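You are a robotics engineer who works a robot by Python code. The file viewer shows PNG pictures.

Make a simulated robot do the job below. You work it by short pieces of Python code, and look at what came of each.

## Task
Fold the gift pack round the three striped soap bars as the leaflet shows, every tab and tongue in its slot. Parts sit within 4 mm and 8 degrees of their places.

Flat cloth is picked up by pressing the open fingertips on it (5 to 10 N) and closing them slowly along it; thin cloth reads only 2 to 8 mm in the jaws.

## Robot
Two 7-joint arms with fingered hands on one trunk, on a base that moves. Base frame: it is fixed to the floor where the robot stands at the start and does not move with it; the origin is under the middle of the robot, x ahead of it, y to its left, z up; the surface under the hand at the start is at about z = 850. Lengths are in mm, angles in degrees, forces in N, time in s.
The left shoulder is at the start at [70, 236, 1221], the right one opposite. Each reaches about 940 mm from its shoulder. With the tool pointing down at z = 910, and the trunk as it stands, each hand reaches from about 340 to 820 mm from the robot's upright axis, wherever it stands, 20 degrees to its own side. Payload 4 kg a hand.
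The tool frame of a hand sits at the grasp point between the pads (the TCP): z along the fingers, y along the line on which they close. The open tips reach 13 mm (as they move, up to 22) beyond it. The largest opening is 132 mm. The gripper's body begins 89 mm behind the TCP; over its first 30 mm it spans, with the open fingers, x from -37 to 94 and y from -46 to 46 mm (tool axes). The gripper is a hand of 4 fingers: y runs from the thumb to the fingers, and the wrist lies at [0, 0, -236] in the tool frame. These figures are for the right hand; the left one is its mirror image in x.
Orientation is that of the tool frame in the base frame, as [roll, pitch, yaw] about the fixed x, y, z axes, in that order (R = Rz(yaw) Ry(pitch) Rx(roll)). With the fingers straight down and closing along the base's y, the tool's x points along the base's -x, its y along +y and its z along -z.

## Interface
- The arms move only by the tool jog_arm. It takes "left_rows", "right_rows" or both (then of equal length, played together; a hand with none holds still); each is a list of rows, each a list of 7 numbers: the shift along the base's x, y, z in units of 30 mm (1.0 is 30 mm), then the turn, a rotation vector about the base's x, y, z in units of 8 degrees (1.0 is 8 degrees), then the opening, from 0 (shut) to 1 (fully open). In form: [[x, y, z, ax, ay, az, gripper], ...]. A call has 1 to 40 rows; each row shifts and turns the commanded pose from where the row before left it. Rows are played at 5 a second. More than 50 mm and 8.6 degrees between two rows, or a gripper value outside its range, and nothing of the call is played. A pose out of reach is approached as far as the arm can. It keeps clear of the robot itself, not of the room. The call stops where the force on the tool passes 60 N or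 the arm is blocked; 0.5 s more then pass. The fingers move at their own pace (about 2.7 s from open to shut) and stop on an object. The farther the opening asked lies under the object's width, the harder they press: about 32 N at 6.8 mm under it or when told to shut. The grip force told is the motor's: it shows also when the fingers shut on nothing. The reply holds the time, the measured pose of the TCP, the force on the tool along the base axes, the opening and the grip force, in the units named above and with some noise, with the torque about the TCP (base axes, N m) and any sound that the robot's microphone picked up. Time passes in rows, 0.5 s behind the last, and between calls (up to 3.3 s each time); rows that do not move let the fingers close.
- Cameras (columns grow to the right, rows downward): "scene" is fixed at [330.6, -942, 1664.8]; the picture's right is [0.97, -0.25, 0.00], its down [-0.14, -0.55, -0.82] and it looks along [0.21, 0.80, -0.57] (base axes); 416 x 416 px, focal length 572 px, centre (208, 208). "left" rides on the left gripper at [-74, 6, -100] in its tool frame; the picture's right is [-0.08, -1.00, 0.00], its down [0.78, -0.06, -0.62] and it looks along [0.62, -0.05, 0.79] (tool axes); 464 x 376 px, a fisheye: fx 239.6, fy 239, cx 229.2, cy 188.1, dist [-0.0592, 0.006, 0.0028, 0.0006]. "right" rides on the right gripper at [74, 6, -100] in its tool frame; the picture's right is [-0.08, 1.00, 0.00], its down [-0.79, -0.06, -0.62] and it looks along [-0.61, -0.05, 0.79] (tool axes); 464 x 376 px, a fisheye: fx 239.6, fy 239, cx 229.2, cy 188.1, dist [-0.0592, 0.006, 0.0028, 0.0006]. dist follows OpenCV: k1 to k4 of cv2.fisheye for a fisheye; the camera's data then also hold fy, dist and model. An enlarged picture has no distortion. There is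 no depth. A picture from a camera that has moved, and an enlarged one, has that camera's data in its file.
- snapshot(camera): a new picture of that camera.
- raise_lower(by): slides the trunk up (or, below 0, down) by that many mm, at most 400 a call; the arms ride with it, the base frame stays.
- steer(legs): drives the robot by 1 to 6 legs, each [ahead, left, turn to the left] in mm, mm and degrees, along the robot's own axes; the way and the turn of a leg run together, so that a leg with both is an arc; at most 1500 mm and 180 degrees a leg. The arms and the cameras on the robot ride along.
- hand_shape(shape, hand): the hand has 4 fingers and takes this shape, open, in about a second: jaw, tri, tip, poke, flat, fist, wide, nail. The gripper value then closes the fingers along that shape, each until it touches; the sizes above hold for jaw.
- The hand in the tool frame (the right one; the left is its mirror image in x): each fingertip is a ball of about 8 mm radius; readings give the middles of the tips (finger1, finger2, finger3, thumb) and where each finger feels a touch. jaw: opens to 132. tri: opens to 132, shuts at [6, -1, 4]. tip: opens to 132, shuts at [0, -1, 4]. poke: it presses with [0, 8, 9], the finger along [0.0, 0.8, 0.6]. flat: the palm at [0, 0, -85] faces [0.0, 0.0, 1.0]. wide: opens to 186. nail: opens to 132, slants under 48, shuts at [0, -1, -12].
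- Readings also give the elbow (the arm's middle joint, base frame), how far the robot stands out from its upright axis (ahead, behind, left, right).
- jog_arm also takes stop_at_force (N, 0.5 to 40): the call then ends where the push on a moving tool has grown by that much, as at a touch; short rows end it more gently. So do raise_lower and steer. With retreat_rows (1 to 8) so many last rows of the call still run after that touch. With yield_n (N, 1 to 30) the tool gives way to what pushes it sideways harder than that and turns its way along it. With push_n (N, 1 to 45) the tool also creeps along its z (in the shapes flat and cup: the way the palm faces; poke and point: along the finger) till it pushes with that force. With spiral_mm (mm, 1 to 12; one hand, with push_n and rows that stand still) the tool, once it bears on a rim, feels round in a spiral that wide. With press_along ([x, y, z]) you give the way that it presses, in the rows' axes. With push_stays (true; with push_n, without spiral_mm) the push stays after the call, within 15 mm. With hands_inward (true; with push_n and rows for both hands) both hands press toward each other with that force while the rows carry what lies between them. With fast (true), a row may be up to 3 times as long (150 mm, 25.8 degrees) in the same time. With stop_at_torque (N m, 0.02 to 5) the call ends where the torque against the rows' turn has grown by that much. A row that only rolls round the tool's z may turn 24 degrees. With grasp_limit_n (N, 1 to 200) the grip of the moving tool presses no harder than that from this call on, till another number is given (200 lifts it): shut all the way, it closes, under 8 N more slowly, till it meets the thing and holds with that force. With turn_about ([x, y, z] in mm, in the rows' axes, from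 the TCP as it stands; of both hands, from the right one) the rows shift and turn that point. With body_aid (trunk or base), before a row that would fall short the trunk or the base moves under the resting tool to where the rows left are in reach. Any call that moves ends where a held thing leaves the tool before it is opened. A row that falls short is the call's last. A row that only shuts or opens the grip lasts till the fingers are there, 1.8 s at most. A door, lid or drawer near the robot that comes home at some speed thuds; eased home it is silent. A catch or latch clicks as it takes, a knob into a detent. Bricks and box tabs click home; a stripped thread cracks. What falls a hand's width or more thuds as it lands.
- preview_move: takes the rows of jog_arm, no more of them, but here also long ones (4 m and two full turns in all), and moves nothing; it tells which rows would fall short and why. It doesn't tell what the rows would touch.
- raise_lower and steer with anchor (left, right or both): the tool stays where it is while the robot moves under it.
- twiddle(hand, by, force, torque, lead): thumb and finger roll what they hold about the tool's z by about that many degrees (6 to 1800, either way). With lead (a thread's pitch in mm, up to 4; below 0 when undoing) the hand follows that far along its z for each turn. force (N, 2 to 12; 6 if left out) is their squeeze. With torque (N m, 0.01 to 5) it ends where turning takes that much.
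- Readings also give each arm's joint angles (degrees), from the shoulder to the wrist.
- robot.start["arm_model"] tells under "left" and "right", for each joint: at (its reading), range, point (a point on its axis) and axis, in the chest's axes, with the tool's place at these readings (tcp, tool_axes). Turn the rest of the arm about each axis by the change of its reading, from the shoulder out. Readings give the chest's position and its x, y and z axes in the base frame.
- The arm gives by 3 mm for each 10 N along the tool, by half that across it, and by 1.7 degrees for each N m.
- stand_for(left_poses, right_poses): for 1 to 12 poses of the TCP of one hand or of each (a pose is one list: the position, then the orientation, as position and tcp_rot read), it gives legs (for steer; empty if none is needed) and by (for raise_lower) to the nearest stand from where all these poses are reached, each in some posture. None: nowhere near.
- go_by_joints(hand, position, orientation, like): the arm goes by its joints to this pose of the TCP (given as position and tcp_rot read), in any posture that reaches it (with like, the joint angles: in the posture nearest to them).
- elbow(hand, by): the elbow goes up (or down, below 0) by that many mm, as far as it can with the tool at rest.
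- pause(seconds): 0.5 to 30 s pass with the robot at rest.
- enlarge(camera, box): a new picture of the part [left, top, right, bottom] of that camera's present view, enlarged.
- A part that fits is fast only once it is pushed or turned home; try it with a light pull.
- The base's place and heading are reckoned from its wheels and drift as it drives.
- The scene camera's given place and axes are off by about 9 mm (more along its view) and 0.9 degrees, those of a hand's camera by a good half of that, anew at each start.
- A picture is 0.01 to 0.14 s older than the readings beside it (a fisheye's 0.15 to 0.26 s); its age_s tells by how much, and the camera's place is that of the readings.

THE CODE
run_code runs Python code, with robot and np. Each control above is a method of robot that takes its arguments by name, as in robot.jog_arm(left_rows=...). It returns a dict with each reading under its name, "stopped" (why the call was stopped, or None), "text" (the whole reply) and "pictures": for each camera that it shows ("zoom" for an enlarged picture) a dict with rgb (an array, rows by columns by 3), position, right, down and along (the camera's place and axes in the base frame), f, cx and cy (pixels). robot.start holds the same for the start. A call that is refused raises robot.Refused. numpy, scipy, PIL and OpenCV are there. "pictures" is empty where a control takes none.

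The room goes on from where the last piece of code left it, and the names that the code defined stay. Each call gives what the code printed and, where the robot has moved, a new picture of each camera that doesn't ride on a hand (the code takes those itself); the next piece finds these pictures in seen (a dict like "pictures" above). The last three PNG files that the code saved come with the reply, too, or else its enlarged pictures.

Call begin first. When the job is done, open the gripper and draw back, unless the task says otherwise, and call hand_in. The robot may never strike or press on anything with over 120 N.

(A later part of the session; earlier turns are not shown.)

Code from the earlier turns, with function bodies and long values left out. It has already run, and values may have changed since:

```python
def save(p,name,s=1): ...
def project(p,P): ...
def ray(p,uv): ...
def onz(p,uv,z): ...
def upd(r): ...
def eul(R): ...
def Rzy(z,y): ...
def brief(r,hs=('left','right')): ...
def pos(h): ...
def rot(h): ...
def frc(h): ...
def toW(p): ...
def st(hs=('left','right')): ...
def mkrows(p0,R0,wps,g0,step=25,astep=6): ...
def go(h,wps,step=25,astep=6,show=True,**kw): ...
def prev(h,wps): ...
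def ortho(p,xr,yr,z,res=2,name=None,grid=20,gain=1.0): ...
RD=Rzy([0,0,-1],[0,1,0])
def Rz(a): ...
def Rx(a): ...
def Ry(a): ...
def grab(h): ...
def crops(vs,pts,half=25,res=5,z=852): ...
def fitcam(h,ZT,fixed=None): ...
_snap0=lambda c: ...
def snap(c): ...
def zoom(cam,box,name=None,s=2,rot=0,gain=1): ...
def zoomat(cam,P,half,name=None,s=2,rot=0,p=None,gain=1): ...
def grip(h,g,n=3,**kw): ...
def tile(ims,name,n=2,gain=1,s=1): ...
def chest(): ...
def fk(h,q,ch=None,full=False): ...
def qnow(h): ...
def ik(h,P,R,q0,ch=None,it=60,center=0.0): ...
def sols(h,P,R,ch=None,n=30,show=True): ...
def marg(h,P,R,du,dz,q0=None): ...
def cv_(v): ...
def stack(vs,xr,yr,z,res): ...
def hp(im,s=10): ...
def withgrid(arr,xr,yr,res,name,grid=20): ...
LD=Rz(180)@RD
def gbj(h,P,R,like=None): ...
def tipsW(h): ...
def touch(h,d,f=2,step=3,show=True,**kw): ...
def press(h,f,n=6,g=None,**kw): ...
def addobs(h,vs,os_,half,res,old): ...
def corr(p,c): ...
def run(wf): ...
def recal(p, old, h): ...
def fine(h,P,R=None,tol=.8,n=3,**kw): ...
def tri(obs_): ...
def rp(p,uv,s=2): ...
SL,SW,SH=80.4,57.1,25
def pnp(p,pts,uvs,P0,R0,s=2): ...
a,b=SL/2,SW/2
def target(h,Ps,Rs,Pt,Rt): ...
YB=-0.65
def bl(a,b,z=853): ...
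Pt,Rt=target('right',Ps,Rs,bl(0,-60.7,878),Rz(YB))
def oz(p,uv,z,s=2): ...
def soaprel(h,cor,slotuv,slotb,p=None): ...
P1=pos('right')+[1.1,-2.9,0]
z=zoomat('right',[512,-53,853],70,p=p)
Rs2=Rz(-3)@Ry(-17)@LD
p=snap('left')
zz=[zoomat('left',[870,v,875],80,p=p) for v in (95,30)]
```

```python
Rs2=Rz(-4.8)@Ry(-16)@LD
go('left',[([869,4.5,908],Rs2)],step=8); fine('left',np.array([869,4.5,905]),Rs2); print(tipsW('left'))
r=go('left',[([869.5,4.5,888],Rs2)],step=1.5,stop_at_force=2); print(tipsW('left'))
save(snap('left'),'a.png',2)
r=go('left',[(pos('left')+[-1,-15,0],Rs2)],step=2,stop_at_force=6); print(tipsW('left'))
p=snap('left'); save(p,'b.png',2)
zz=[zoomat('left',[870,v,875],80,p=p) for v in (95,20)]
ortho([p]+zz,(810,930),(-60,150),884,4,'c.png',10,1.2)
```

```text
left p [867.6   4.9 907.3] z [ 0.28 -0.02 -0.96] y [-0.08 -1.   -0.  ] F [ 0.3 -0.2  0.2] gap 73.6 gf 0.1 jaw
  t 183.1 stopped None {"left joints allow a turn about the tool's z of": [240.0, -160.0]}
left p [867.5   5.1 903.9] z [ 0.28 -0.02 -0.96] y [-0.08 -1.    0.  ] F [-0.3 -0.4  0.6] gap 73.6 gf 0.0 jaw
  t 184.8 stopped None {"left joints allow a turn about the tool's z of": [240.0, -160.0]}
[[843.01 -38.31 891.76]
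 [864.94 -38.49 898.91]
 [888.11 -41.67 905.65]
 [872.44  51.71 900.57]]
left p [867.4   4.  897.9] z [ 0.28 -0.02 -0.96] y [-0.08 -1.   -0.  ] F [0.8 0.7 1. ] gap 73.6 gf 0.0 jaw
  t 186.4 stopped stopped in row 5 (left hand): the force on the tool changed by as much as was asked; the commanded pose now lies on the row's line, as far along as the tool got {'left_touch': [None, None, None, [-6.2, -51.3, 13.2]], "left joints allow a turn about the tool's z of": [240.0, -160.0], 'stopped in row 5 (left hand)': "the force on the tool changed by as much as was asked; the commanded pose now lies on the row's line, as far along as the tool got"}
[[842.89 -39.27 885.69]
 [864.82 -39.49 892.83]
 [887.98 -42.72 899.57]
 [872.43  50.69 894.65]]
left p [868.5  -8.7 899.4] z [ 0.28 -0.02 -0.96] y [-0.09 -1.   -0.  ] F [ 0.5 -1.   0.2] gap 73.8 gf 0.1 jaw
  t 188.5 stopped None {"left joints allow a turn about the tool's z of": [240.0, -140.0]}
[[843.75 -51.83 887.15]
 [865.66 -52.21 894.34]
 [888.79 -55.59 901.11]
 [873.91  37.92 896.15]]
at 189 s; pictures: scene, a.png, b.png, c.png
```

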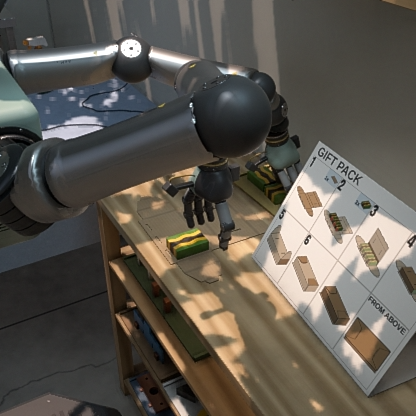

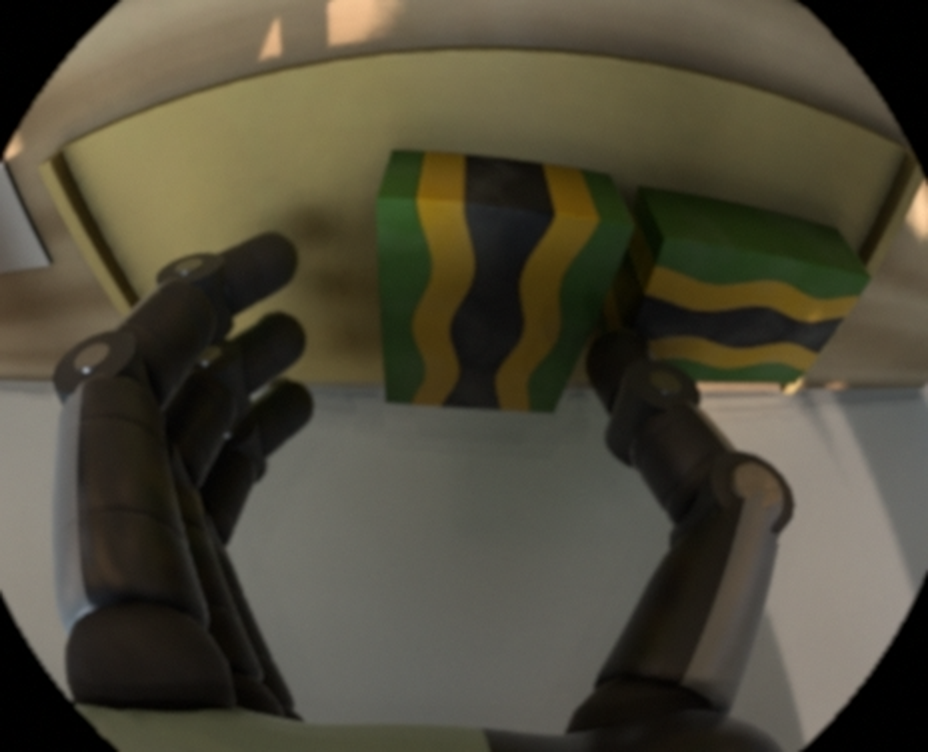

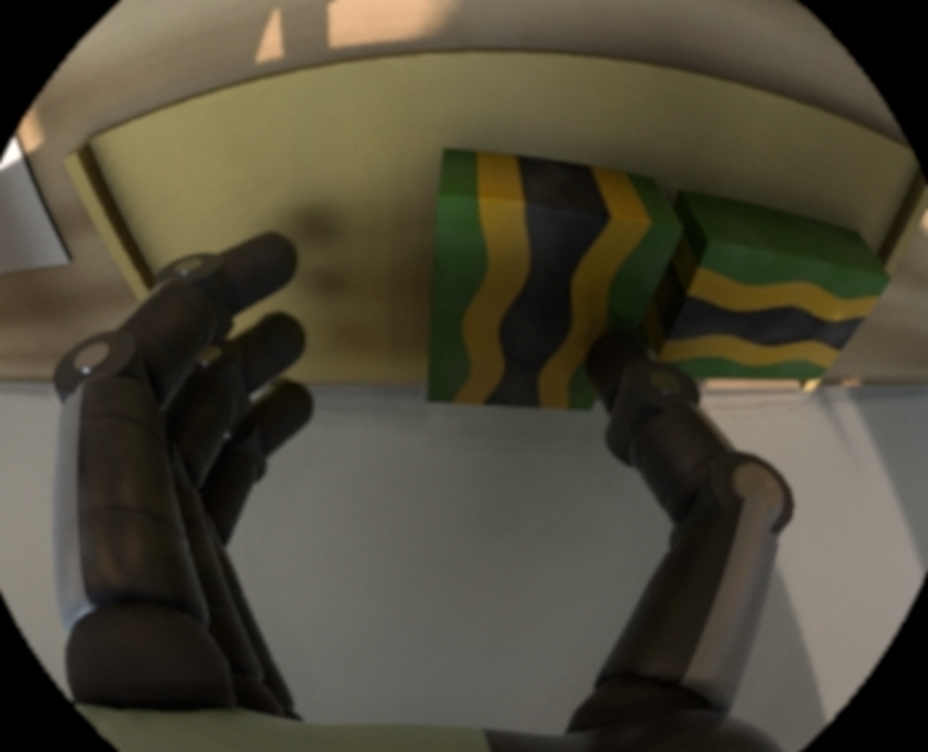

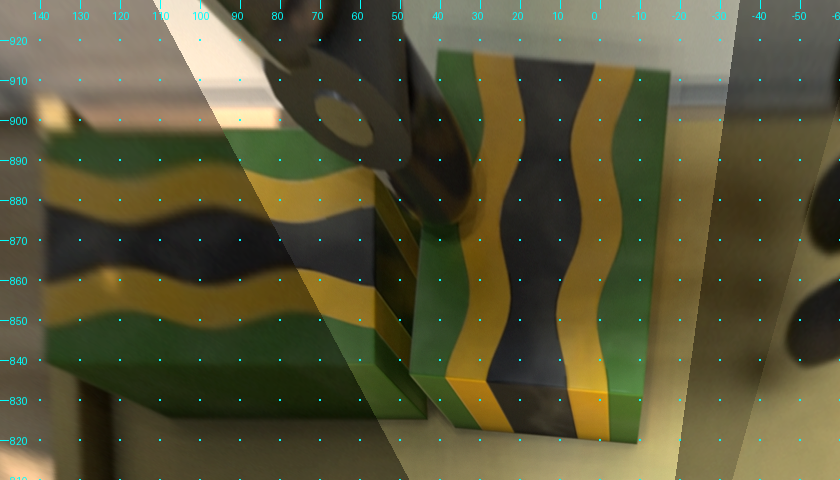

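```python
go('left',[([868,1.3,902],Rs2)],step=4); fine('left',np.array([868,1.3,902]),Rs2,tol=.7); print(tipsW('left'))
r=go('left',[([868,1.3,888],Rs2)],step=1,stop_at_force=2); print(tipsW('left'))
if pos('left')[2]<896.8:
    r=go('left',[(pos('left')+[-1,-18,-1.5],Rs2)],step=2,stop_at_force=8); print(tipsW('left'))
p=snap('left')
zz=[zoomat('left',[870,v,875],80,p=p) for v in (95,20)]
ortho([p]+zz,(810,930),(-60,150),884,4,'c.png',10,1.2)
```

```text
left p [866.    1.  902.6] z [ 0.28 -0.02 -0.96] y [-0.09 -1.   -0.  ] F [ 0.2 -0.7 -0.4] gap 73.8 gf 0.2 jaw
  t 189.4 stopped None {"left joints allow a turn about the tool's z of": [240.0, -160.0]}
left p [866.9   0.7 903.3] z [ 0.28 -0.02 -0.96] y [-0.08 -1.   -0.  ] F [-0.1  0.1 -0.1] gap 73.8 gf 0.0 jaw
  t 191.0 stopped None {"left joints allow a turn about the tool's z of": [240.0, -160.0]}
[[842.4  -42.66 891.09]
 [864.32 -42.88 898.23]
 [887.49 -46.11 904.97]
 [871.94  47.3  900.05]]
left p [867.4   2.3 894.3] z [ 0.27 -0.02 -0.96] y [-0.09 -1.   -0.  ] F [ 0.7 -0.2  1. ] gap 73.9 gf 0.1 jaw
  t 194.1 stopped stopped in row 13 (left hand): the force on the tool changed by as much as was asked; the commanded pose now lies on the row's line, as far along as the tool got {'left_touch': [None, None, None, [-3.5, -44.2, 10.5]], "left joints allow a turn about the tool's z of": [240.0, -150.0], 'stopped in row 13 (left hand)': "the force on the tool changed by as much as was asked; the commanded pose now lies on the row's line, as far along as the tool got"}
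[[842.57 -40.87 882.2 ]
 [864.53 -41.24 889.23]
 [887.7  -44.64 895.85]
 [872.78  48.88 891.04]]
left p [868.8 -15.5 892.6] z [ 0.27 -0.02 -0.96] y [-0.09 -1.   -0.  ] F [1.3 2.5 3.5] gap 72.7 gf 0.0 jaw
  t 196.5 stopped None {'left_touch': [None, None, None, [-2.0, -42.7, 9.9]], "left joints allow a turn about the tool's z of": [240.0, -130.0]}
[[843.91 -58.56 880.31]
 [865.85 -58.98 887.38]
 [889.02 -62.41 894.04]
 [873.52  30.39 889.02]]
at 197 s; pictures: scene, c.png
```

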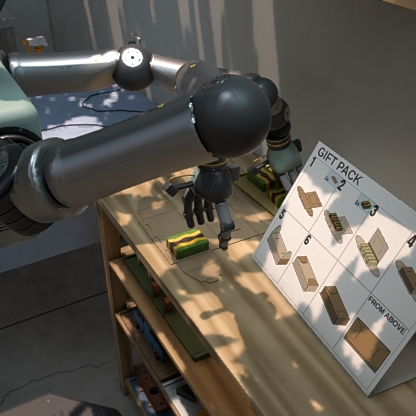

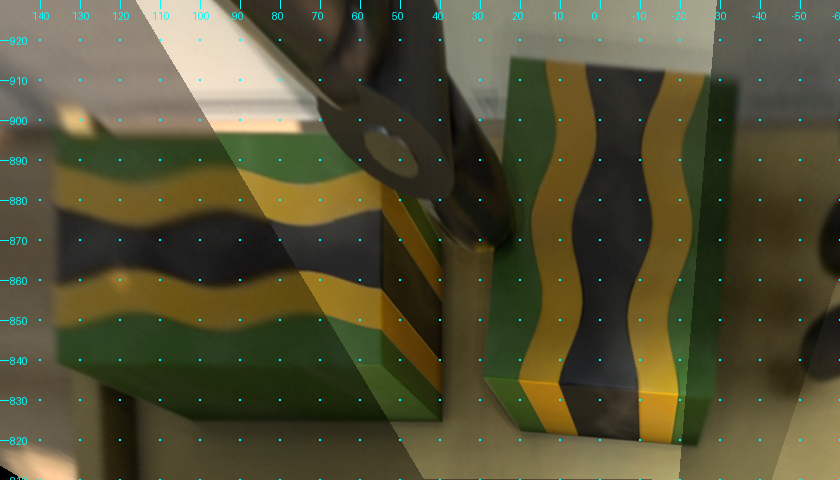

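```python
Rs2=Rz(-4.6)@Ry(-15.5)@LD
go('left',[([869,-10,896],Rs2,.54),([870,-5,897],Rs2,.54)],step=3)
fine('left',np.array([870.5,-5,896]),Rs2)
r=go('left',[([871.5,-4.5,882.5],Rs2)],step=1.5,stop_at_force=2.5); print(tipsW('left'))
if pos('left')[2]<885.5:
    r=grip('left',0,1,grasp_limit_n=15); r=grip('left',0,4); st(('left',)); print(tipsW('left'))
    Pg=pos('left')
    go('left',[(Pg+[-2,0,15],None)],step=4)
    go('left',[(Pg+[-15,0,50],None)],step=10)
    upd(robot.pause(seconds=1)); st(('left',))
p=snap('left'); save(p,'a.png',2)
```

```text
left p [869.6  -6.3 895.4] z [ 0.27 -0.03 -0.96] y [-0.08 -1.    0.01] F [ 0.4 -0.4 -0.7] gap 70.5 gf 0.0 jaw
  t 197.8 stopped None {"left joints allow a turn about the tool's z of": [240.0, -130.0]}
left p [871.2  -4.9 896. ] z [ 0.27 -0.03 -0.96] y [-0.08 -1.    0.01] F [-0.7 -1.1  0.6] gap 70.7 gf 0.0 jaw
  t 198.3 stopped None {"left joints allow a turn about the tool's z of": [240.0, -130.0]}
left p [871.   -5.5 883.7] z [ 0.27 -0.02 -0.96] y [-0.09 -1.   -0.01] F [ 0.1 -0.4 -0.3] gap 70.7 gf 0.0 jaw
  t 201.0 stopped None {"left joints allow a turn about the tool's z of": [240.0, -130.0]}
[[846.84 -47.65 872.15]
 [868.1  -49.01 878.41]
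 [891.4  -51.45 884.53]
 [876.11  39.31 881.87]]
left p [870.5  -5.6 883.4] z [ 0.27 -0.02 -0.96] y [-0.09 -1.   -0.01] F [ 0.7 -0.6 -0.1] gap 52.9 gf 15.6 jaw
  t 204.0 stopped None {'left_mean force': [0.18, 0.19, -0.14], 'left_touch': [[-23.0, 25.4, 5.0], [0.2, 25.6, 5.0], [23.0, 24.8, 6.1], [-0.2, -32.9, 3.1]], 'right_mean force': [0.21, 0.2, -0.05], "left joints allow a turn about the tool's z of": [240.0, -130.0]}
[[847.25 -34.95 872.08]
 [869.67 -36.92 878.88]
 [891.03 -38.48 884.34]
 [874.22  34.45 881.18]]
left p [867.5  -5.2 899.2] z [ 0.27 -0.02 -0.96] y [-0.09 -1.   -0.01] F [ 0.2 -0.5 -1. ] gap 52.8 gf 15.1 jaw
  t 205.0 stopped None {'left_touch': [[-23.3, 24.5, 5.1], [-0.2, 25.1, 5.1], [23.2, 24.4, 7.0], [0.0, -33.5, 2.9]], "left joints allow a turn about the tool's z of": [240.0, -140.0]}
left p [855.1  -5.4 932. ] z [ 0.27 -0.02 -0.96] y [-0.09 -1.   -0.01] F [ 0.5  0.2 -1.8] gap 52.8 gf 15.5 jaw
  t 207.0 stopped None {'left_touch': [[-22.8, 24.5, 5.4], [-0.1, 25.4, 5.2], [21.3, 24.8, 5.8], [0.5, -32.7, 3.3]], "left joints allow a turn about the tool's z of": [240.0, -150.0]}
left p [854.9  -5.8 932.4] z [ 0.27 -0.02 -0.96] y [-0.09 -1.   -0.01] F [ 0.  -0.7 -1.3] gap 52.8 gf 14.8 jaw
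  t 208.0 stopped None {'left_mean force': [-0.17, -0.13, -1.14], 'left_touch': [[-22.8, 25.1, 4.7], [-0.1, 24.8, 4.6], [22.1, 25.3, 7.2], [0.6, -32.3, 3.5]], 'right_mean force': [-0.02, 0.15, -0.02]}
at 208 s; pictures: scene, a.png
```

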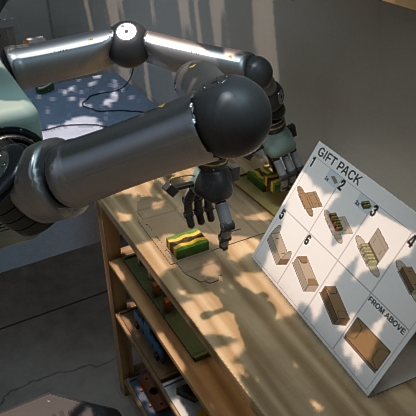

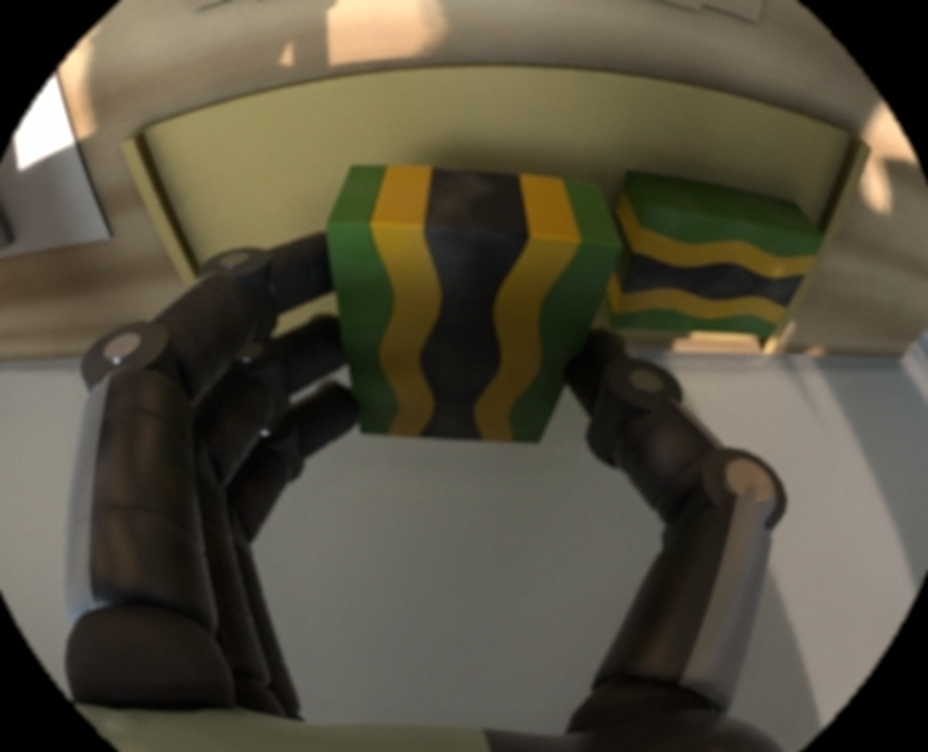

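```python
cor6=[(-a,b,0),(-a,-b,0),(a,b,0),(a,-b,0),(-a,b,-SH),(-a,-b,-SH)]
uv2=[(621,246),(326,221),(540,442),(361,432),(599,186),(351,165)]
Ps,Rs=pnp(p,cor6,uv2,pos('left'),np.eye(3))
Pt,Rt=target('left',Ps,Rs,bl(0,60.7,878),Rz(YB)); print(Pt,Rt)
go('left',[([740,40,945],None),(Pt+[0,0,50],Rt)],step=15)
go('left',[(Pt+[0,0,8],Rt)],step=8); fine('left',Pt+[0,0,5],Rt,tol=.6,n=4)
r=go('left',[(Pt+[0,0,-3],Rt)],step=1.5,stop_at_force=2.5)
upd(robot.pause(seconds=.6)); st(('left',))
p=snap('left'); save(p,'a.png',2)
z=zoomat('left',[512,65,853],75,p=p)
ortho([p,z],(490,530),(-20,120),853,8,'b.png',10)
```

```text
pnp [856.14  -3.26 931.48] [ 1.32  0.79 -4.48] rms px 0.8
[556.15  65.13 878.96] [[ 0.96 -0.02  0.28]
 [-0.01 -1.   -0.02]
 [ 0.28  0.02 -0.96]]
left p [555.3  67.7 928.2] z [ 0.28 -0.02 -0.96] y [-0.01 -1.    0.02] F [-0.2 -0.  -0.4] gap 52.8 gf 14.7 jaw
  t 213.6 stopped None {'left_touch': [[-23.7, 25.1, 4.5], [0.6, 25.2, 4.6], [21.7, 24.9, 7.0], [0.6, -33.3, 3.4]], "left joints allow a turn about the tool's z of": [280.0, -60.0]}
left p [556.2  63.3 888.2] z [ 0.28 -0.03 -0.96] y [-0.02 -1.    0.02] F [-1.4  0.1 -0.6] gap 52.8 gf 15.3 jaw
  t 215.1 stopped None {'left_touch': [[-23.3, 25.1, 5.3], [-0.3, 25.2, 5.4], [22.0, 25.1, 7.1], [0.7, -33.1, 2.6]], "left joints allow a turn about the tool's z of": [280.0, -70.0]}
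left p [555.4  65.4 883.8] z [ 0.28 -0.02 -0.96] y [-0.01 -1.    0.02] F [-0.3 -0.1 -1. ] gap 52.8 gf 15.0 jaw
  t 217.1 stopped None {'left_touch': [[-22.2, 24.0, 5.4], [-0.2, 24.7, 5.1], [22.4, 24.7, 7.3], [-0.6, -32.3, 3.6]], "left joints allow a turn about the tool's z of": [280.0, -70.0]}
left p [555.9  63.5 879.3] z [ 0.28 -0.02 -0.96] y [-0.01 -1.    0.02] F [-0.  -0.1 -1.5] gap 52.8 gf 15.3 jaw
  t 218.7 stopped stopped in row 6 (left hand): the force on the tool changed by as much as was asked; the commanded pose now lies on the row's line, as far along as the tool got {'left_touch': [[-22.9, 25.1, 4.6], [1.1, 24.6, 4.8], [21.6, 24.4, 6.5], [0.6, -32.7, 3.6]], "left joints allow a turn about the tool's z of": [280.0, -70.0], 'stopped in row 6 (left hand)': "the force on the tool changed by as much as was asked; the commanded pose now lies on the row's line, as far along as the tool got"}
left p [556.1  63.9 879.4] z [ 0.28 -0.03 -0.96] y [-0.02 -1.    0.02] F [ 0.2  0.  -0.3] gap 52.8 gf 14.8 jaw
  t 219.3 stopped None {'left_mean force': [-0.57, 0.32, -0.46], 'left_touch': [[-23.5, 25.3, 4.9], [0.0, 25.0, 4.7], [22.1, 24.9, 7.6], [0.6, -33.6, 2.7]], 'right_mean force': [-0.06, -0.11, 0.13]}
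at 219 s; pictures: scene, a.png, b.png
```

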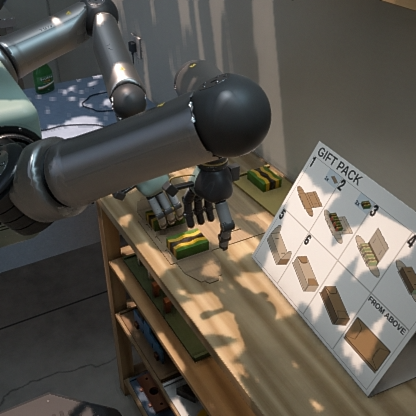

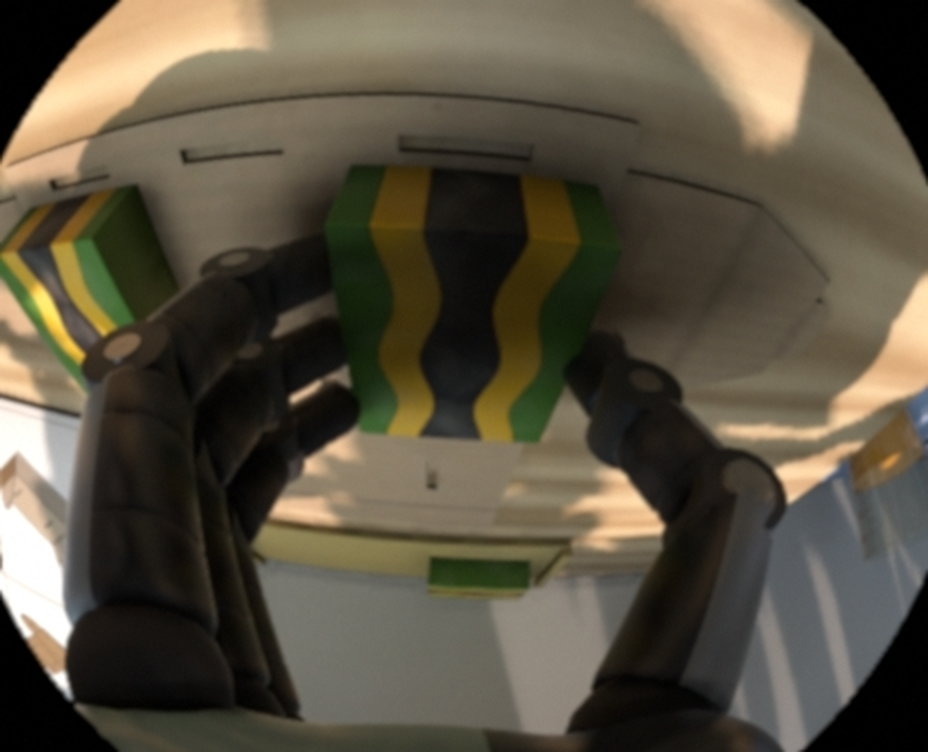

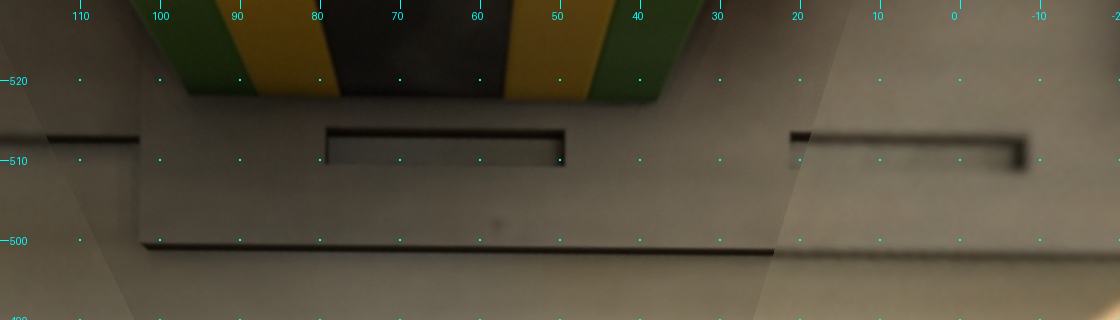

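```python
grip('left',.54,1); grip('left',.54,2)
go('left',[(pos('left')+[0,0,60],None)],step=10)
Rs3=Ry(-13)@LD
go('left',[([780,95,960],Rs3,.71),([860,96,915],Rs3)])
fine('left',np.array([862,96,910]),Rs3)
p=snap('left'); save(p,'a.png',2); print(tipsW('left'))
zz=[zoomat('left',[868,96,875],90,p=p)]
ortho([p]+zz,(810,930),(20,180),884,5,'b.png',10,1.2)
```

```text
left p [556.9  64.7 939.1] z [ 0.28 -0.03 -0.96] y [-0.02 -1.    0.02] F [-0.3  0.4 -0.8] gap 71.4 gf 0.0 jaw
  t 223.4 stopped None {"left joints allow a turn about the tool's z of": [280.0, -60.0]}
left p [859.2  94.4 914.2] z [ 0.22  0.   -0.97] y [ 0. -1. -0.] F [-0.5  0.7 -0.1] gap 91.0 gf 0.1 jaw
  t 226.8 stopped None {"left joints allow a turn about the tool's z of": [240.0, -140.0]}
left p [862.2  98.8 909.5] z [ 0.23 -0.01 -0.97] y [ 0.   -1.    0.01] F [0.2 0.3 0.9] gap 91.0 gf 0.1 jaw
  t 229.3 stopped None {"left joints allow a turn about the tool's z of": [240.0, -140.0]}
[[841.97  44.07 899.07]
 [862.83  43.58 904.75]
 [885.57  42.9  909.43]
 [862.83 155.49 905.32]]
at 229 s; pictures: scene, a.png, b.png
```

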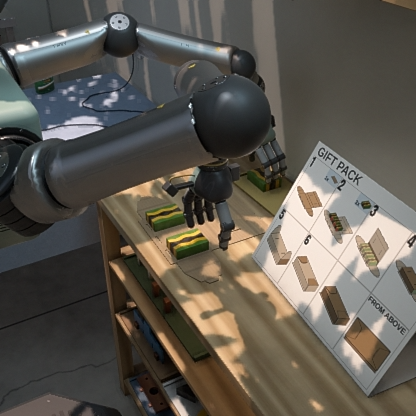

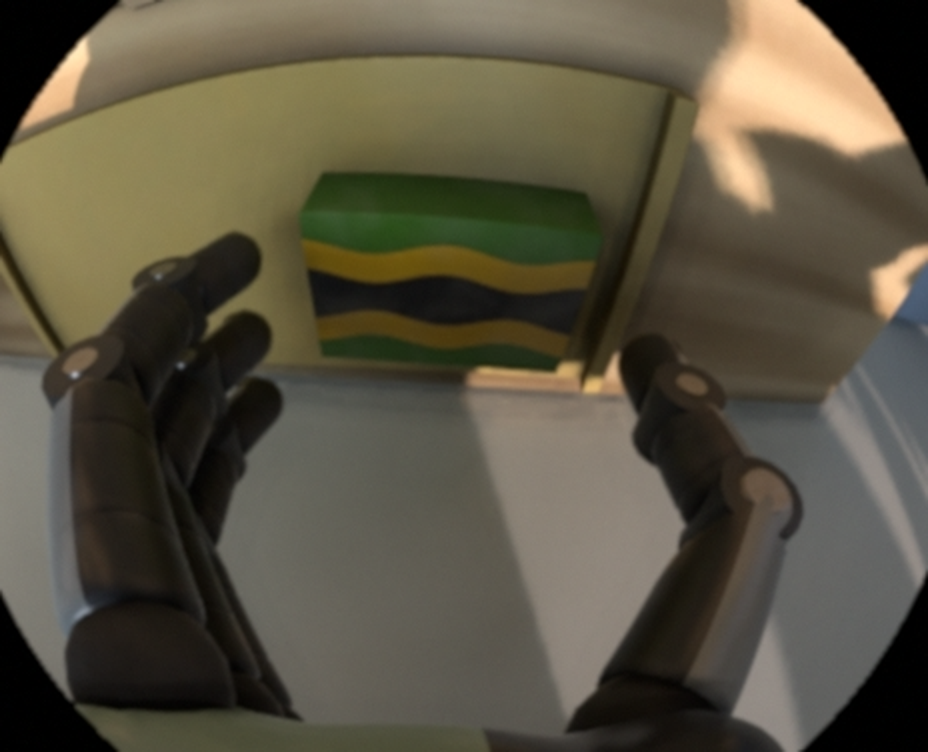

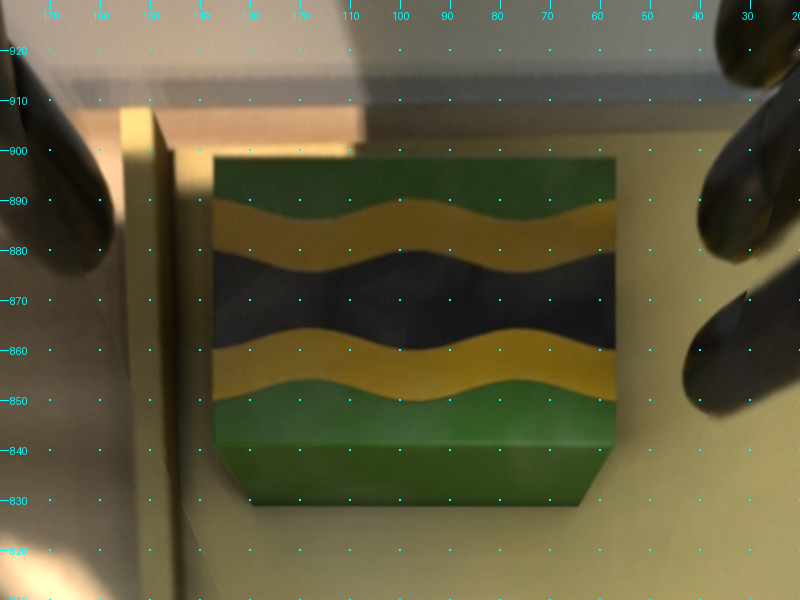

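```python
go('left',[([867.5,96.5,897],Rs3)],step=4); fine('left',np.array([868,96.5,896]),Rs3)
r=go('left',[([868.3,96.5,882.5],Rs3)],step=1.5,stop_at_force=2.5); print(tipsW('left'))
if pos('left')[2]<885.5:
    r=grip('left',0,1,grasp_limit_n=15); r=grip('left',0,4); st(('left',)); print(tipsW('left'))
    Pg=pos('left')
    go('left',[(Pg+[-2,0,15],None)],step=4)
    go('left',[(Pg+[-15,0,50],None)],step=10)
    upd(robot.pause(seconds=1)); st(('left',))
p=snap('left'); save(p,'a.png',2)
```

```text
left p [868.9  96.8 898.5] z [ 0.22  0.   -0.97] y [-0.01 -1.   -0.  ] F [0.7 1.2 0.2] gap 91.0 gf 0.0 jaw
  t 230.5 stopped None {"left joints allow a turn about the tool's z of": [240.0, -150.0]}
left p [868.4  96.6 896. ] z [ 0.23  0.   -0.97] y [-0. -1. -0.] F [-0.1  0.  -0.2] gap 91.0 gf 0.0 jaw
  t 230.9 stopped None {"left joints allow a turn about the tool's z of": [240.0, -150.0]}
left p [868.4  95.5 882.5] z [ 0.23  0.   -0.97] y [ 0. -1. -0.] F [ 0.8 -0.2  0.8] gap 91.0 gf 0.0 jaw
  t 233.3 stopped None {"left joints allow a turn about the tool's z of": [240.0, -150.0]}
[[848.28  40.84 871.42]
 [869.14  40.31 877.09]
 [891.87  39.6  881.76]
 [869.02 152.21 878.99]]
left p [868.6  95.7 882.7] z [ 0.23  0.   -0.97] y [ 0. -1. -0.] F [-1.3  1.   0. ] gap 72.6 gf 14.6 jaw
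  t 236.0 stopped None {'left_mean force': [0.14, 0.68, 0.22], 'left_touch': [[-22.3, 35.6, 6.0], [0.3, 35.6, 4.7], [23.2, 35.3, 4.9], [0.0, -45.4, 2.8]], 'right_mean force': [0.16, -0.05, -0.01], "left joints allow a turn about the tool's z of": [240.0, -150.0]}
[[848.3   54.5  871.51]
 [869.43  54.47 877.35]
 [892.06  55.05 883.34]
 [868.52 148.27 879.85]]
left p [866.9  96.  897.7] z [ 0.23  0.   -0.97] y [ 0. -1. -0.] F [ 0.5 -0.2 -1.1] gap 72.6 gf 14.8 jaw
  t 237.2 stopped None {'left_touch': [[-22.9, 35.6, 6.1], [-0.3, 35.5, 5.2], [22.7, 36.2, 5.4], [0.2, -45.1, 1.9]], "left joints allow a turn about the tool's z of": [240.0, -150.0]}
left p [853.9  95.5 933.7] z [ 0.23  0.   -0.97] y [ 0. -1. -0.] F [ 0.3 -0.8 -1.3] gap 72.6 gf 14.9 jaw
  t 238.6 stopped None {'left_touch': [[-22.3, 36.1, 5.8], [-0.2, 35.5, 4.4], [22.7, 36.2, 5.0], [0.2, -45.2, 2.1]], "left joints allow a turn about the tool's z of": [240.0, -140.0]}
left p [853.9  95.4 933.5] z [ 0.23  0.   -0.97] y [ 0. -1. -0.] F [ 0.1  0.6 -1.7] gap 72.6 gf 15.2 jaw
  t 239.6 stopped None {'left_mean force': [0.09, 0.04, -1.46], 'left_touch': [[-22.9, 36.0, 6.9], [-0.5, 35.9, 4.9], [22.8, 36.0, 4.9], [0.1, -45.3, 1.7]], 'right_mean force': [0.03, 0.05, 0.2]}
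at 240 s; pictures: scene, a.png
```

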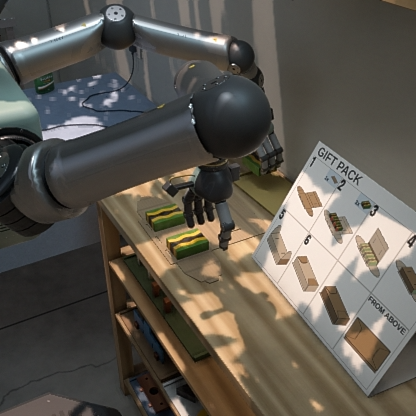

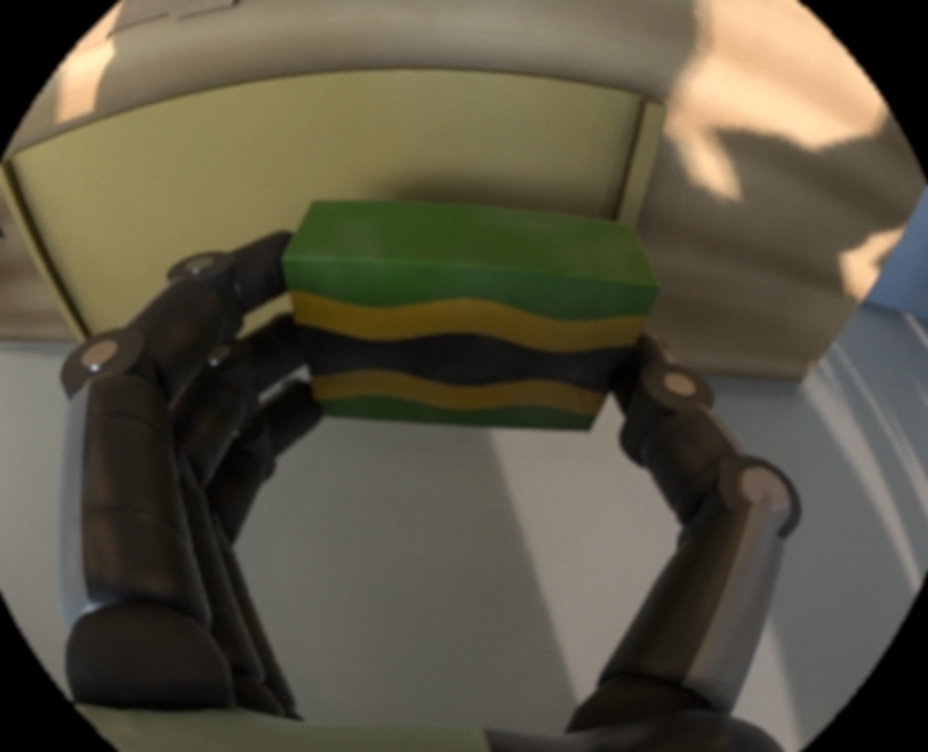

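```python
cor3=[(a,b,0),(-a,b,0),(a,-b,0),(-a,-b,0),(a,b,-SH),(-a,b,-SH)]
uv3=[(658,287),(283,257),(588,430),(323,414),(633,222),(313,201)]
Ps,Rs=pnp(p,cor3,uv3,pos('left'),Rz(90))
Pt,Rt=target('left',Ps,Rs,bl(0.3,-0.2,878),Rz(YB)); print(Pt,Rt)
go('left',[([760,90,950],None),([620,40,950],Rt),(Pt+[0,0,45],Rt)],step=15,astep=4)
fine('left',Pt+[0,0,32],Rt,tol=.6,n=4)
p=snap('left'); save(p,'a.png',2)
zz=[zoomat('left',[556,50,878],100,p=p)]
ortho([p]+zz,(490,620),(-100,120),878,4,'b.png',10,1.2)
Ps,Rs=pnp(p,cor3,uv3,pos('left'),Rz(0))
```

```text
pnp [853.21  97.82 934.8 ] [ 0.38 -1.33 91.16] rms px 0.62
[554.38   6.17 876.76] [[-0.02 -1.   -0.03]
 [-0.97  0.03 -0.23]
 [ 0.23  0.02 -0.97]]
left p [553.2   8.  920.2] z [-0.03 -0.23 -0.97] y [-1.    0.03  0.02] F [-0.2  0.4 -2. ] gap 72.6 gf 15.8 jaw
  t 247.9 stopped None {'left_touch': [[-23.1, 36.1, 6.3], [-0.1, 36.1, 5.3], [23.0, 36.4, 5.3], [-0.4, -45.4, 1.8]], "left joints allow a turn about the tool's z of": [180.0, -170.0]}
left p [555.8   5.5 909.1] z [-0.03 -0.22 -0.97] y [-1.    0.03  0.02] F [ 0.3 -0.3 -1. ] gap 72.6 gf 15.2 jaw
  t 250.1 stopped None {'left_touch': [[-22.6, 36.2, 6.2], [-0.8, 35.7, 4.7], [22.6, 36.0, 4.6], [0.8, -44.9, 1.6]], "left joints allow a turn about the tool's z of": [180.0, -170.0]}
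pnp [558.52   7.38 909.56] [ 0.55  0.08 -0.74] rms px 0.62
at 250 s; pictures: scene, a.png, b.png
```

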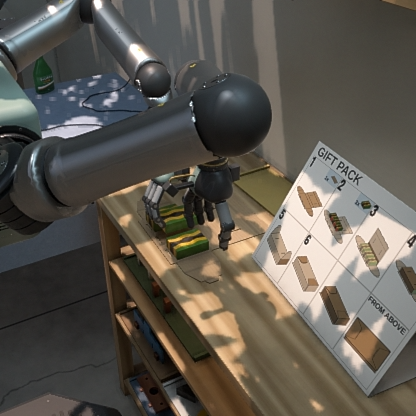

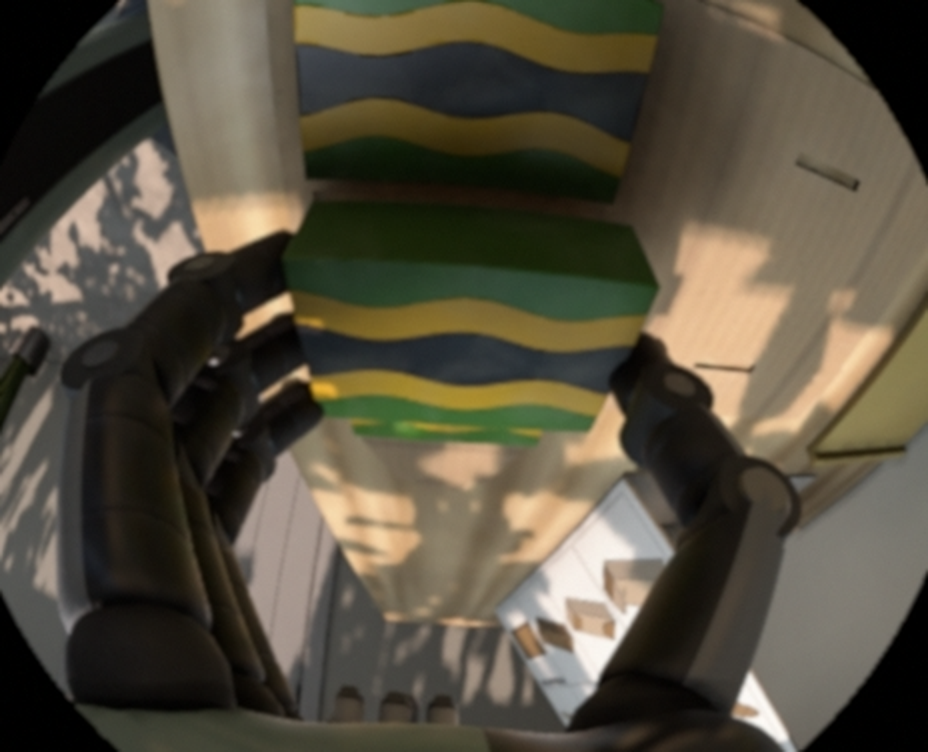

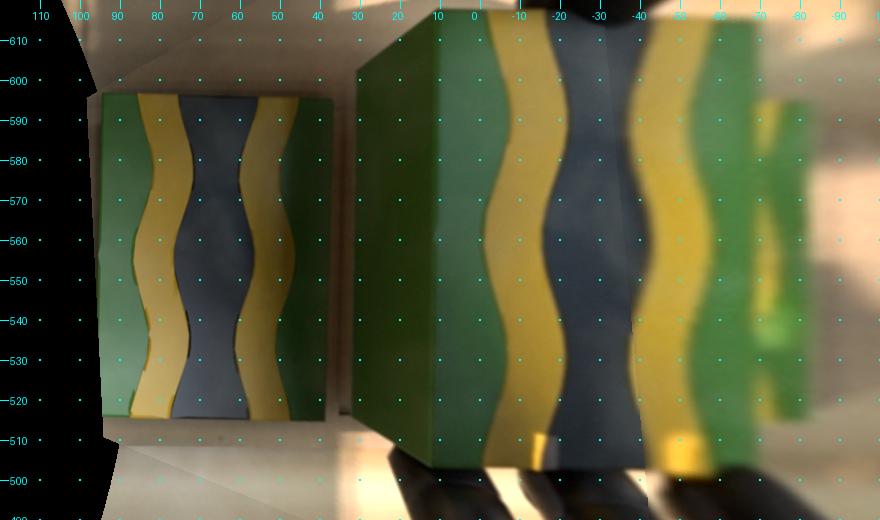

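```python
Pt=pos('left')+np.array([555.6,6.0,878])-Ps
fine('left',Pt+[0,0,29],Rt,tol=.6,n=4)
r=go('left',[(Pt+[0,0,8],Rt)],step=1.5,stop_at_force=2.5)
if not r['stopped']:
    fine('left',Pt+[0,0,5],Rt,tol=.6,n=3,stop_at_force=3)
    r=go('left',[(Pt+[0,0,-3],Rt)],step=1.5,stop_at_force=2.5)
upd(robot.pause(seconds=.6)); st(('left',))
p=snap('left'); save(p,'a.png',2)
zz=[zoomat('left',[556,35,878],100,p=p)]
ortho([p]+zz,(490,620),(-100,120),878,4,'b.png',10,1.2)
```

```text
left p [552.9   4.5 905.4] z [-0.03 -0.23 -0.97] y [-1.    0.03  0.02] F [ 0.4 -0.6 -0.8] gap 72.6 gf 15.2 jaw
  t 252.1 stopped None {'left_touch': [[-23.0, 35.9, 6.7], [-0.2, 36.1, 5.7], [22.4, 35.9, 4.9], [-0.3, -45.4, 1.9]], "left joints allow a turn about the tool's z of": [180.0, -170.0]}
left p [553.4   3.6 885.2] z [-0.03 -0.23 -0.97] y [-1.    0.03  0.02] F [ 0.1 -0.5 -1.3] gap 72.6 gf 14.9 jaw
  t 255.2 stopped None {'left_touch': [[-22.6, 35.7, 6.1], [0.0, 36.0, 5.1], [22.7, 35.6, 4.7], [0.0, -44.7, 2.5]], "left joints allow a turn about the tool's z of": [180.0, -180.0]}
left p [553.5   3.6 883.2] z [-0.02 -0.24 -0.97] y [-1.    0.03  0.02] F [-0.1 -0.3 -1.4] gap 72.6 gf 15.3 jaw
  t 257.3 stopped None {'left_touch': [[-22.7, 36.8, 6.1], [0.3, 36.0, 4.6], [22.9, 35.8, 4.9], [0.3, -45.1, 2.0]], "left joints allow a turn about the tool's z of": [180.0, -180.0]}
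left p [554.1   4.7 877.5] z [-0.02 -0.24 -0.97] y [-1.    0.03  0.02] F [-0.1  0.7 -0.5] gap 72.7 gf 14.5 jaw
  t 259.0 stopped stopped in row 6 (left hand): the force on the tool changed by as much as was asked; the commanded pose now lies on the row's line, as far along as the tool got {'left_touch': [[-22.8, 35.8, 5.2], [0.7, 36.4, 4.6], [22.2, 36.0, 5.0], [0.1, -44.6, 2.6]], "left joints allow a turn about the tool's z of": [180.0, -180.0], 'stopped in row 6 (left hand)': "the force on the tool changed by as much as was asked; the commanded pose now lies on the row's line, as far along as the tool got"}
left p [554.2   4.6 877.8] z [-0.03 -0.23 -0.97] y [-1.    0.03  0.02] F [-0.6  0.3  0.6] gap 72.7 gf 15.4 jaw
  t 259.6 stopped None {'left_mean force': [-0.4, 0.06, -0.11], 'left_touch': [[-22.9, 36.1, 4.9], [-0.1, 36.0, 4.4], [22.8, 36.4, 5.3], [0.2, -45.2, 1.7]], 'right_mean force': [0.02, 0.12, -0.15]}
at 260 s; pictures: scene, a.png, b.png
```

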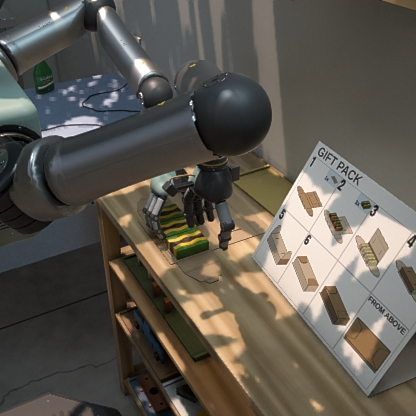

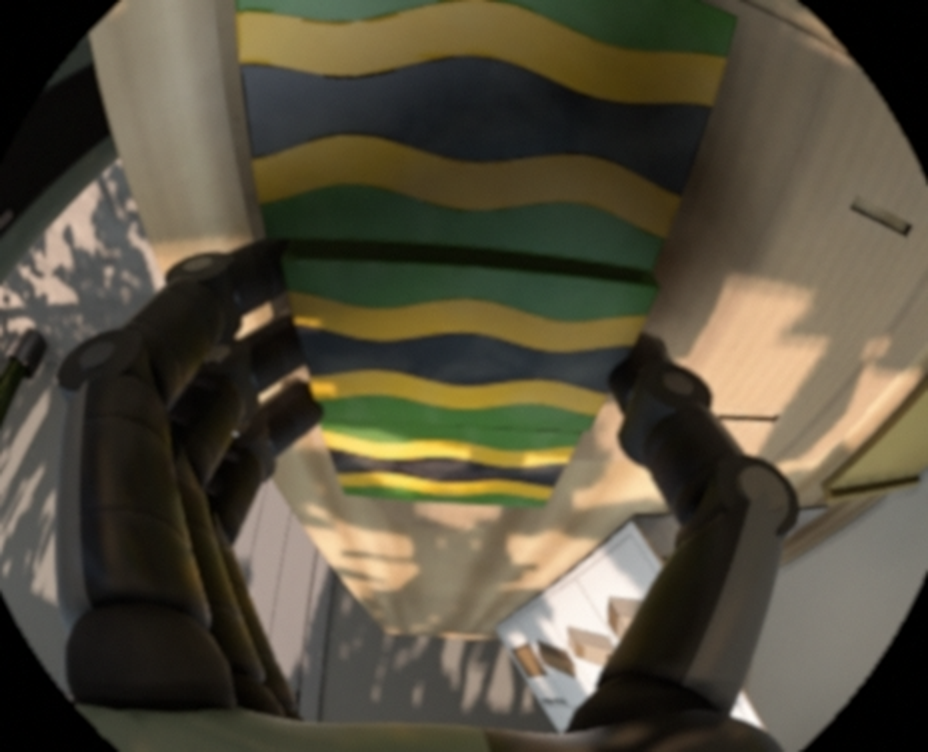

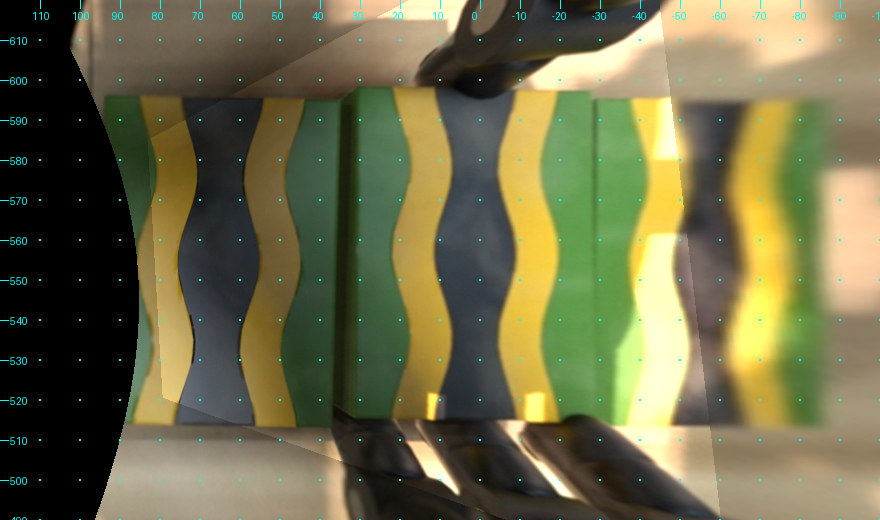

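```python
P1=pos('left')+[-2.2,0.3,0]
go('left',[(pos('left')+[0,0,2],None)],step=2)
fine('left',P1+[0,0,2],Rt,tol=.6,n=3)
r=go('left',[(P1+[0,0,-3],Rt)],step=1,stop_at_force=3.5)
grip('left',.72,1); grip('left',.72,2); st(('left',))
go('left',[(pos('left')+[0,0,50],None)],step=8)
go('left',[([580,220,1000],Rz(-90)@LD)])
go('right',[([610,5,980],RD,1)])
upd(robot.pause(seconds=.6))
p=snap('right'); save(p,'a.png',2)
zz=[zoomat('right',[556,v,870],60,p=p) for v in (70,-55,7)]
ortho([p]+zz,(490,620),(-110,125),878,4.5,'b.png',10,1.2)
ortho([p]+zz,(490,620),(-110,125),853,4.5,'c.png',10,1.2)
```

```text
left p [552.8   4.9 878.8] z [-0.03 -0.23 -0.97] y [-1.    0.03  0.03] F [-0.1  0.8 -0.4] gap 72.7 gf 14.8 jaw
  t 260.1 stopped None {'left_touch': [[-23.0, 35.6, 5.0], [-0.4, 36.6, 4.7], [22.3, 36.0, 5.4], [0.4, -44.9, 1.8]], "left joints allow a turn about the tool's z of": [180.0, -180.0]}
left p [552.    4.2 880.1] z [-0.02 -0.23 -0.97] y [-1.    0.03  0.02] F [ 0.5 -0.8 -1. ] gap 72.7 gf 15.2 jaw
  t 261.7 stopped None {'left_touch': [[-23.1, 35.0, 4.7], [0.0, 35.5, 5.1], [22.9, 35.8, 4.4], [-0.6, -44.9, 1.4]], "left joints allow a turn about the tool's z of": [180.0, -180.0]}
left p [551.6   4.3 877.4] z [-0.02 -0.24 -0.97] y [-1.    0.03  0.01] F [ 0.2  0.7 -0.2] gap 72.7 gf 15.3 jaw
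  t 263.5 stopped stopped in row 6 (left hand): the force on the tool changed by as much as was asked; the commanded pose now lies on the row's line, as far along as the tool got {'left_touch': [[-22.8, 36.1, 5.1], [0.1, 35.8, 4.9], [23.7, 36.3, 5.0], [-0.2, -44.6, 1.9]], "left joints allow a turn about the tool's z of": [180.0, -180.0], 'stopped in row 6 (left hand)': "the force on the tool changed by as much as was asked; the commanded pose now lies on the row's line, as far along as the tool got"}
left p [551.7   4.3 877. ] z [-0.03 -0.24 -0.97] y [-1.    0.03  0.03] F [-0.8  0.   0.1] gap 95.7 gf 0.0 jaw
  t 265.5 stopped None {'left_mean force': [-0.03, 0.11, -0.29], 'right_mean force': [-0.21, 0.04, 0.26], "left joints allow a turn about the tool's z of": [180.0, -180.0]}
left p [551.1   4.7 924.9] z [-0.03 -0.24 -0.97] y [-1.    0.03  0.03] F [-0.1 -0.5 -0.9] gap 95.7 gf 0.1 jaw
  t 267.3 stopped None {"left joints allow a turn about the tool's z of": [190.0, -170.0]}
left p [ 578.9  218.7 1003.4] z [-0. -0. -1.] y [-1.  0. -0.] F [-0.4  1.3 -0.8] gap 95.7 gf 0.0 jaw
  t 270.3 stopped None {"left joints allow a turn about the tool's z of": [160.0, -190.0]}
right p [608.9   3.4 980.4] z [ 0. -0. -1.] y [ 0.  1. -0.] F [-0.8  0.5 -0.6] gap 132.3 gf 0.0 jaw
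  t 272.7 stopped None {"right joints allow a turn about the tool's z of": [80.0, -280.0]}
at 273 s; pictures: scene, a.png, b.png, c.png
```

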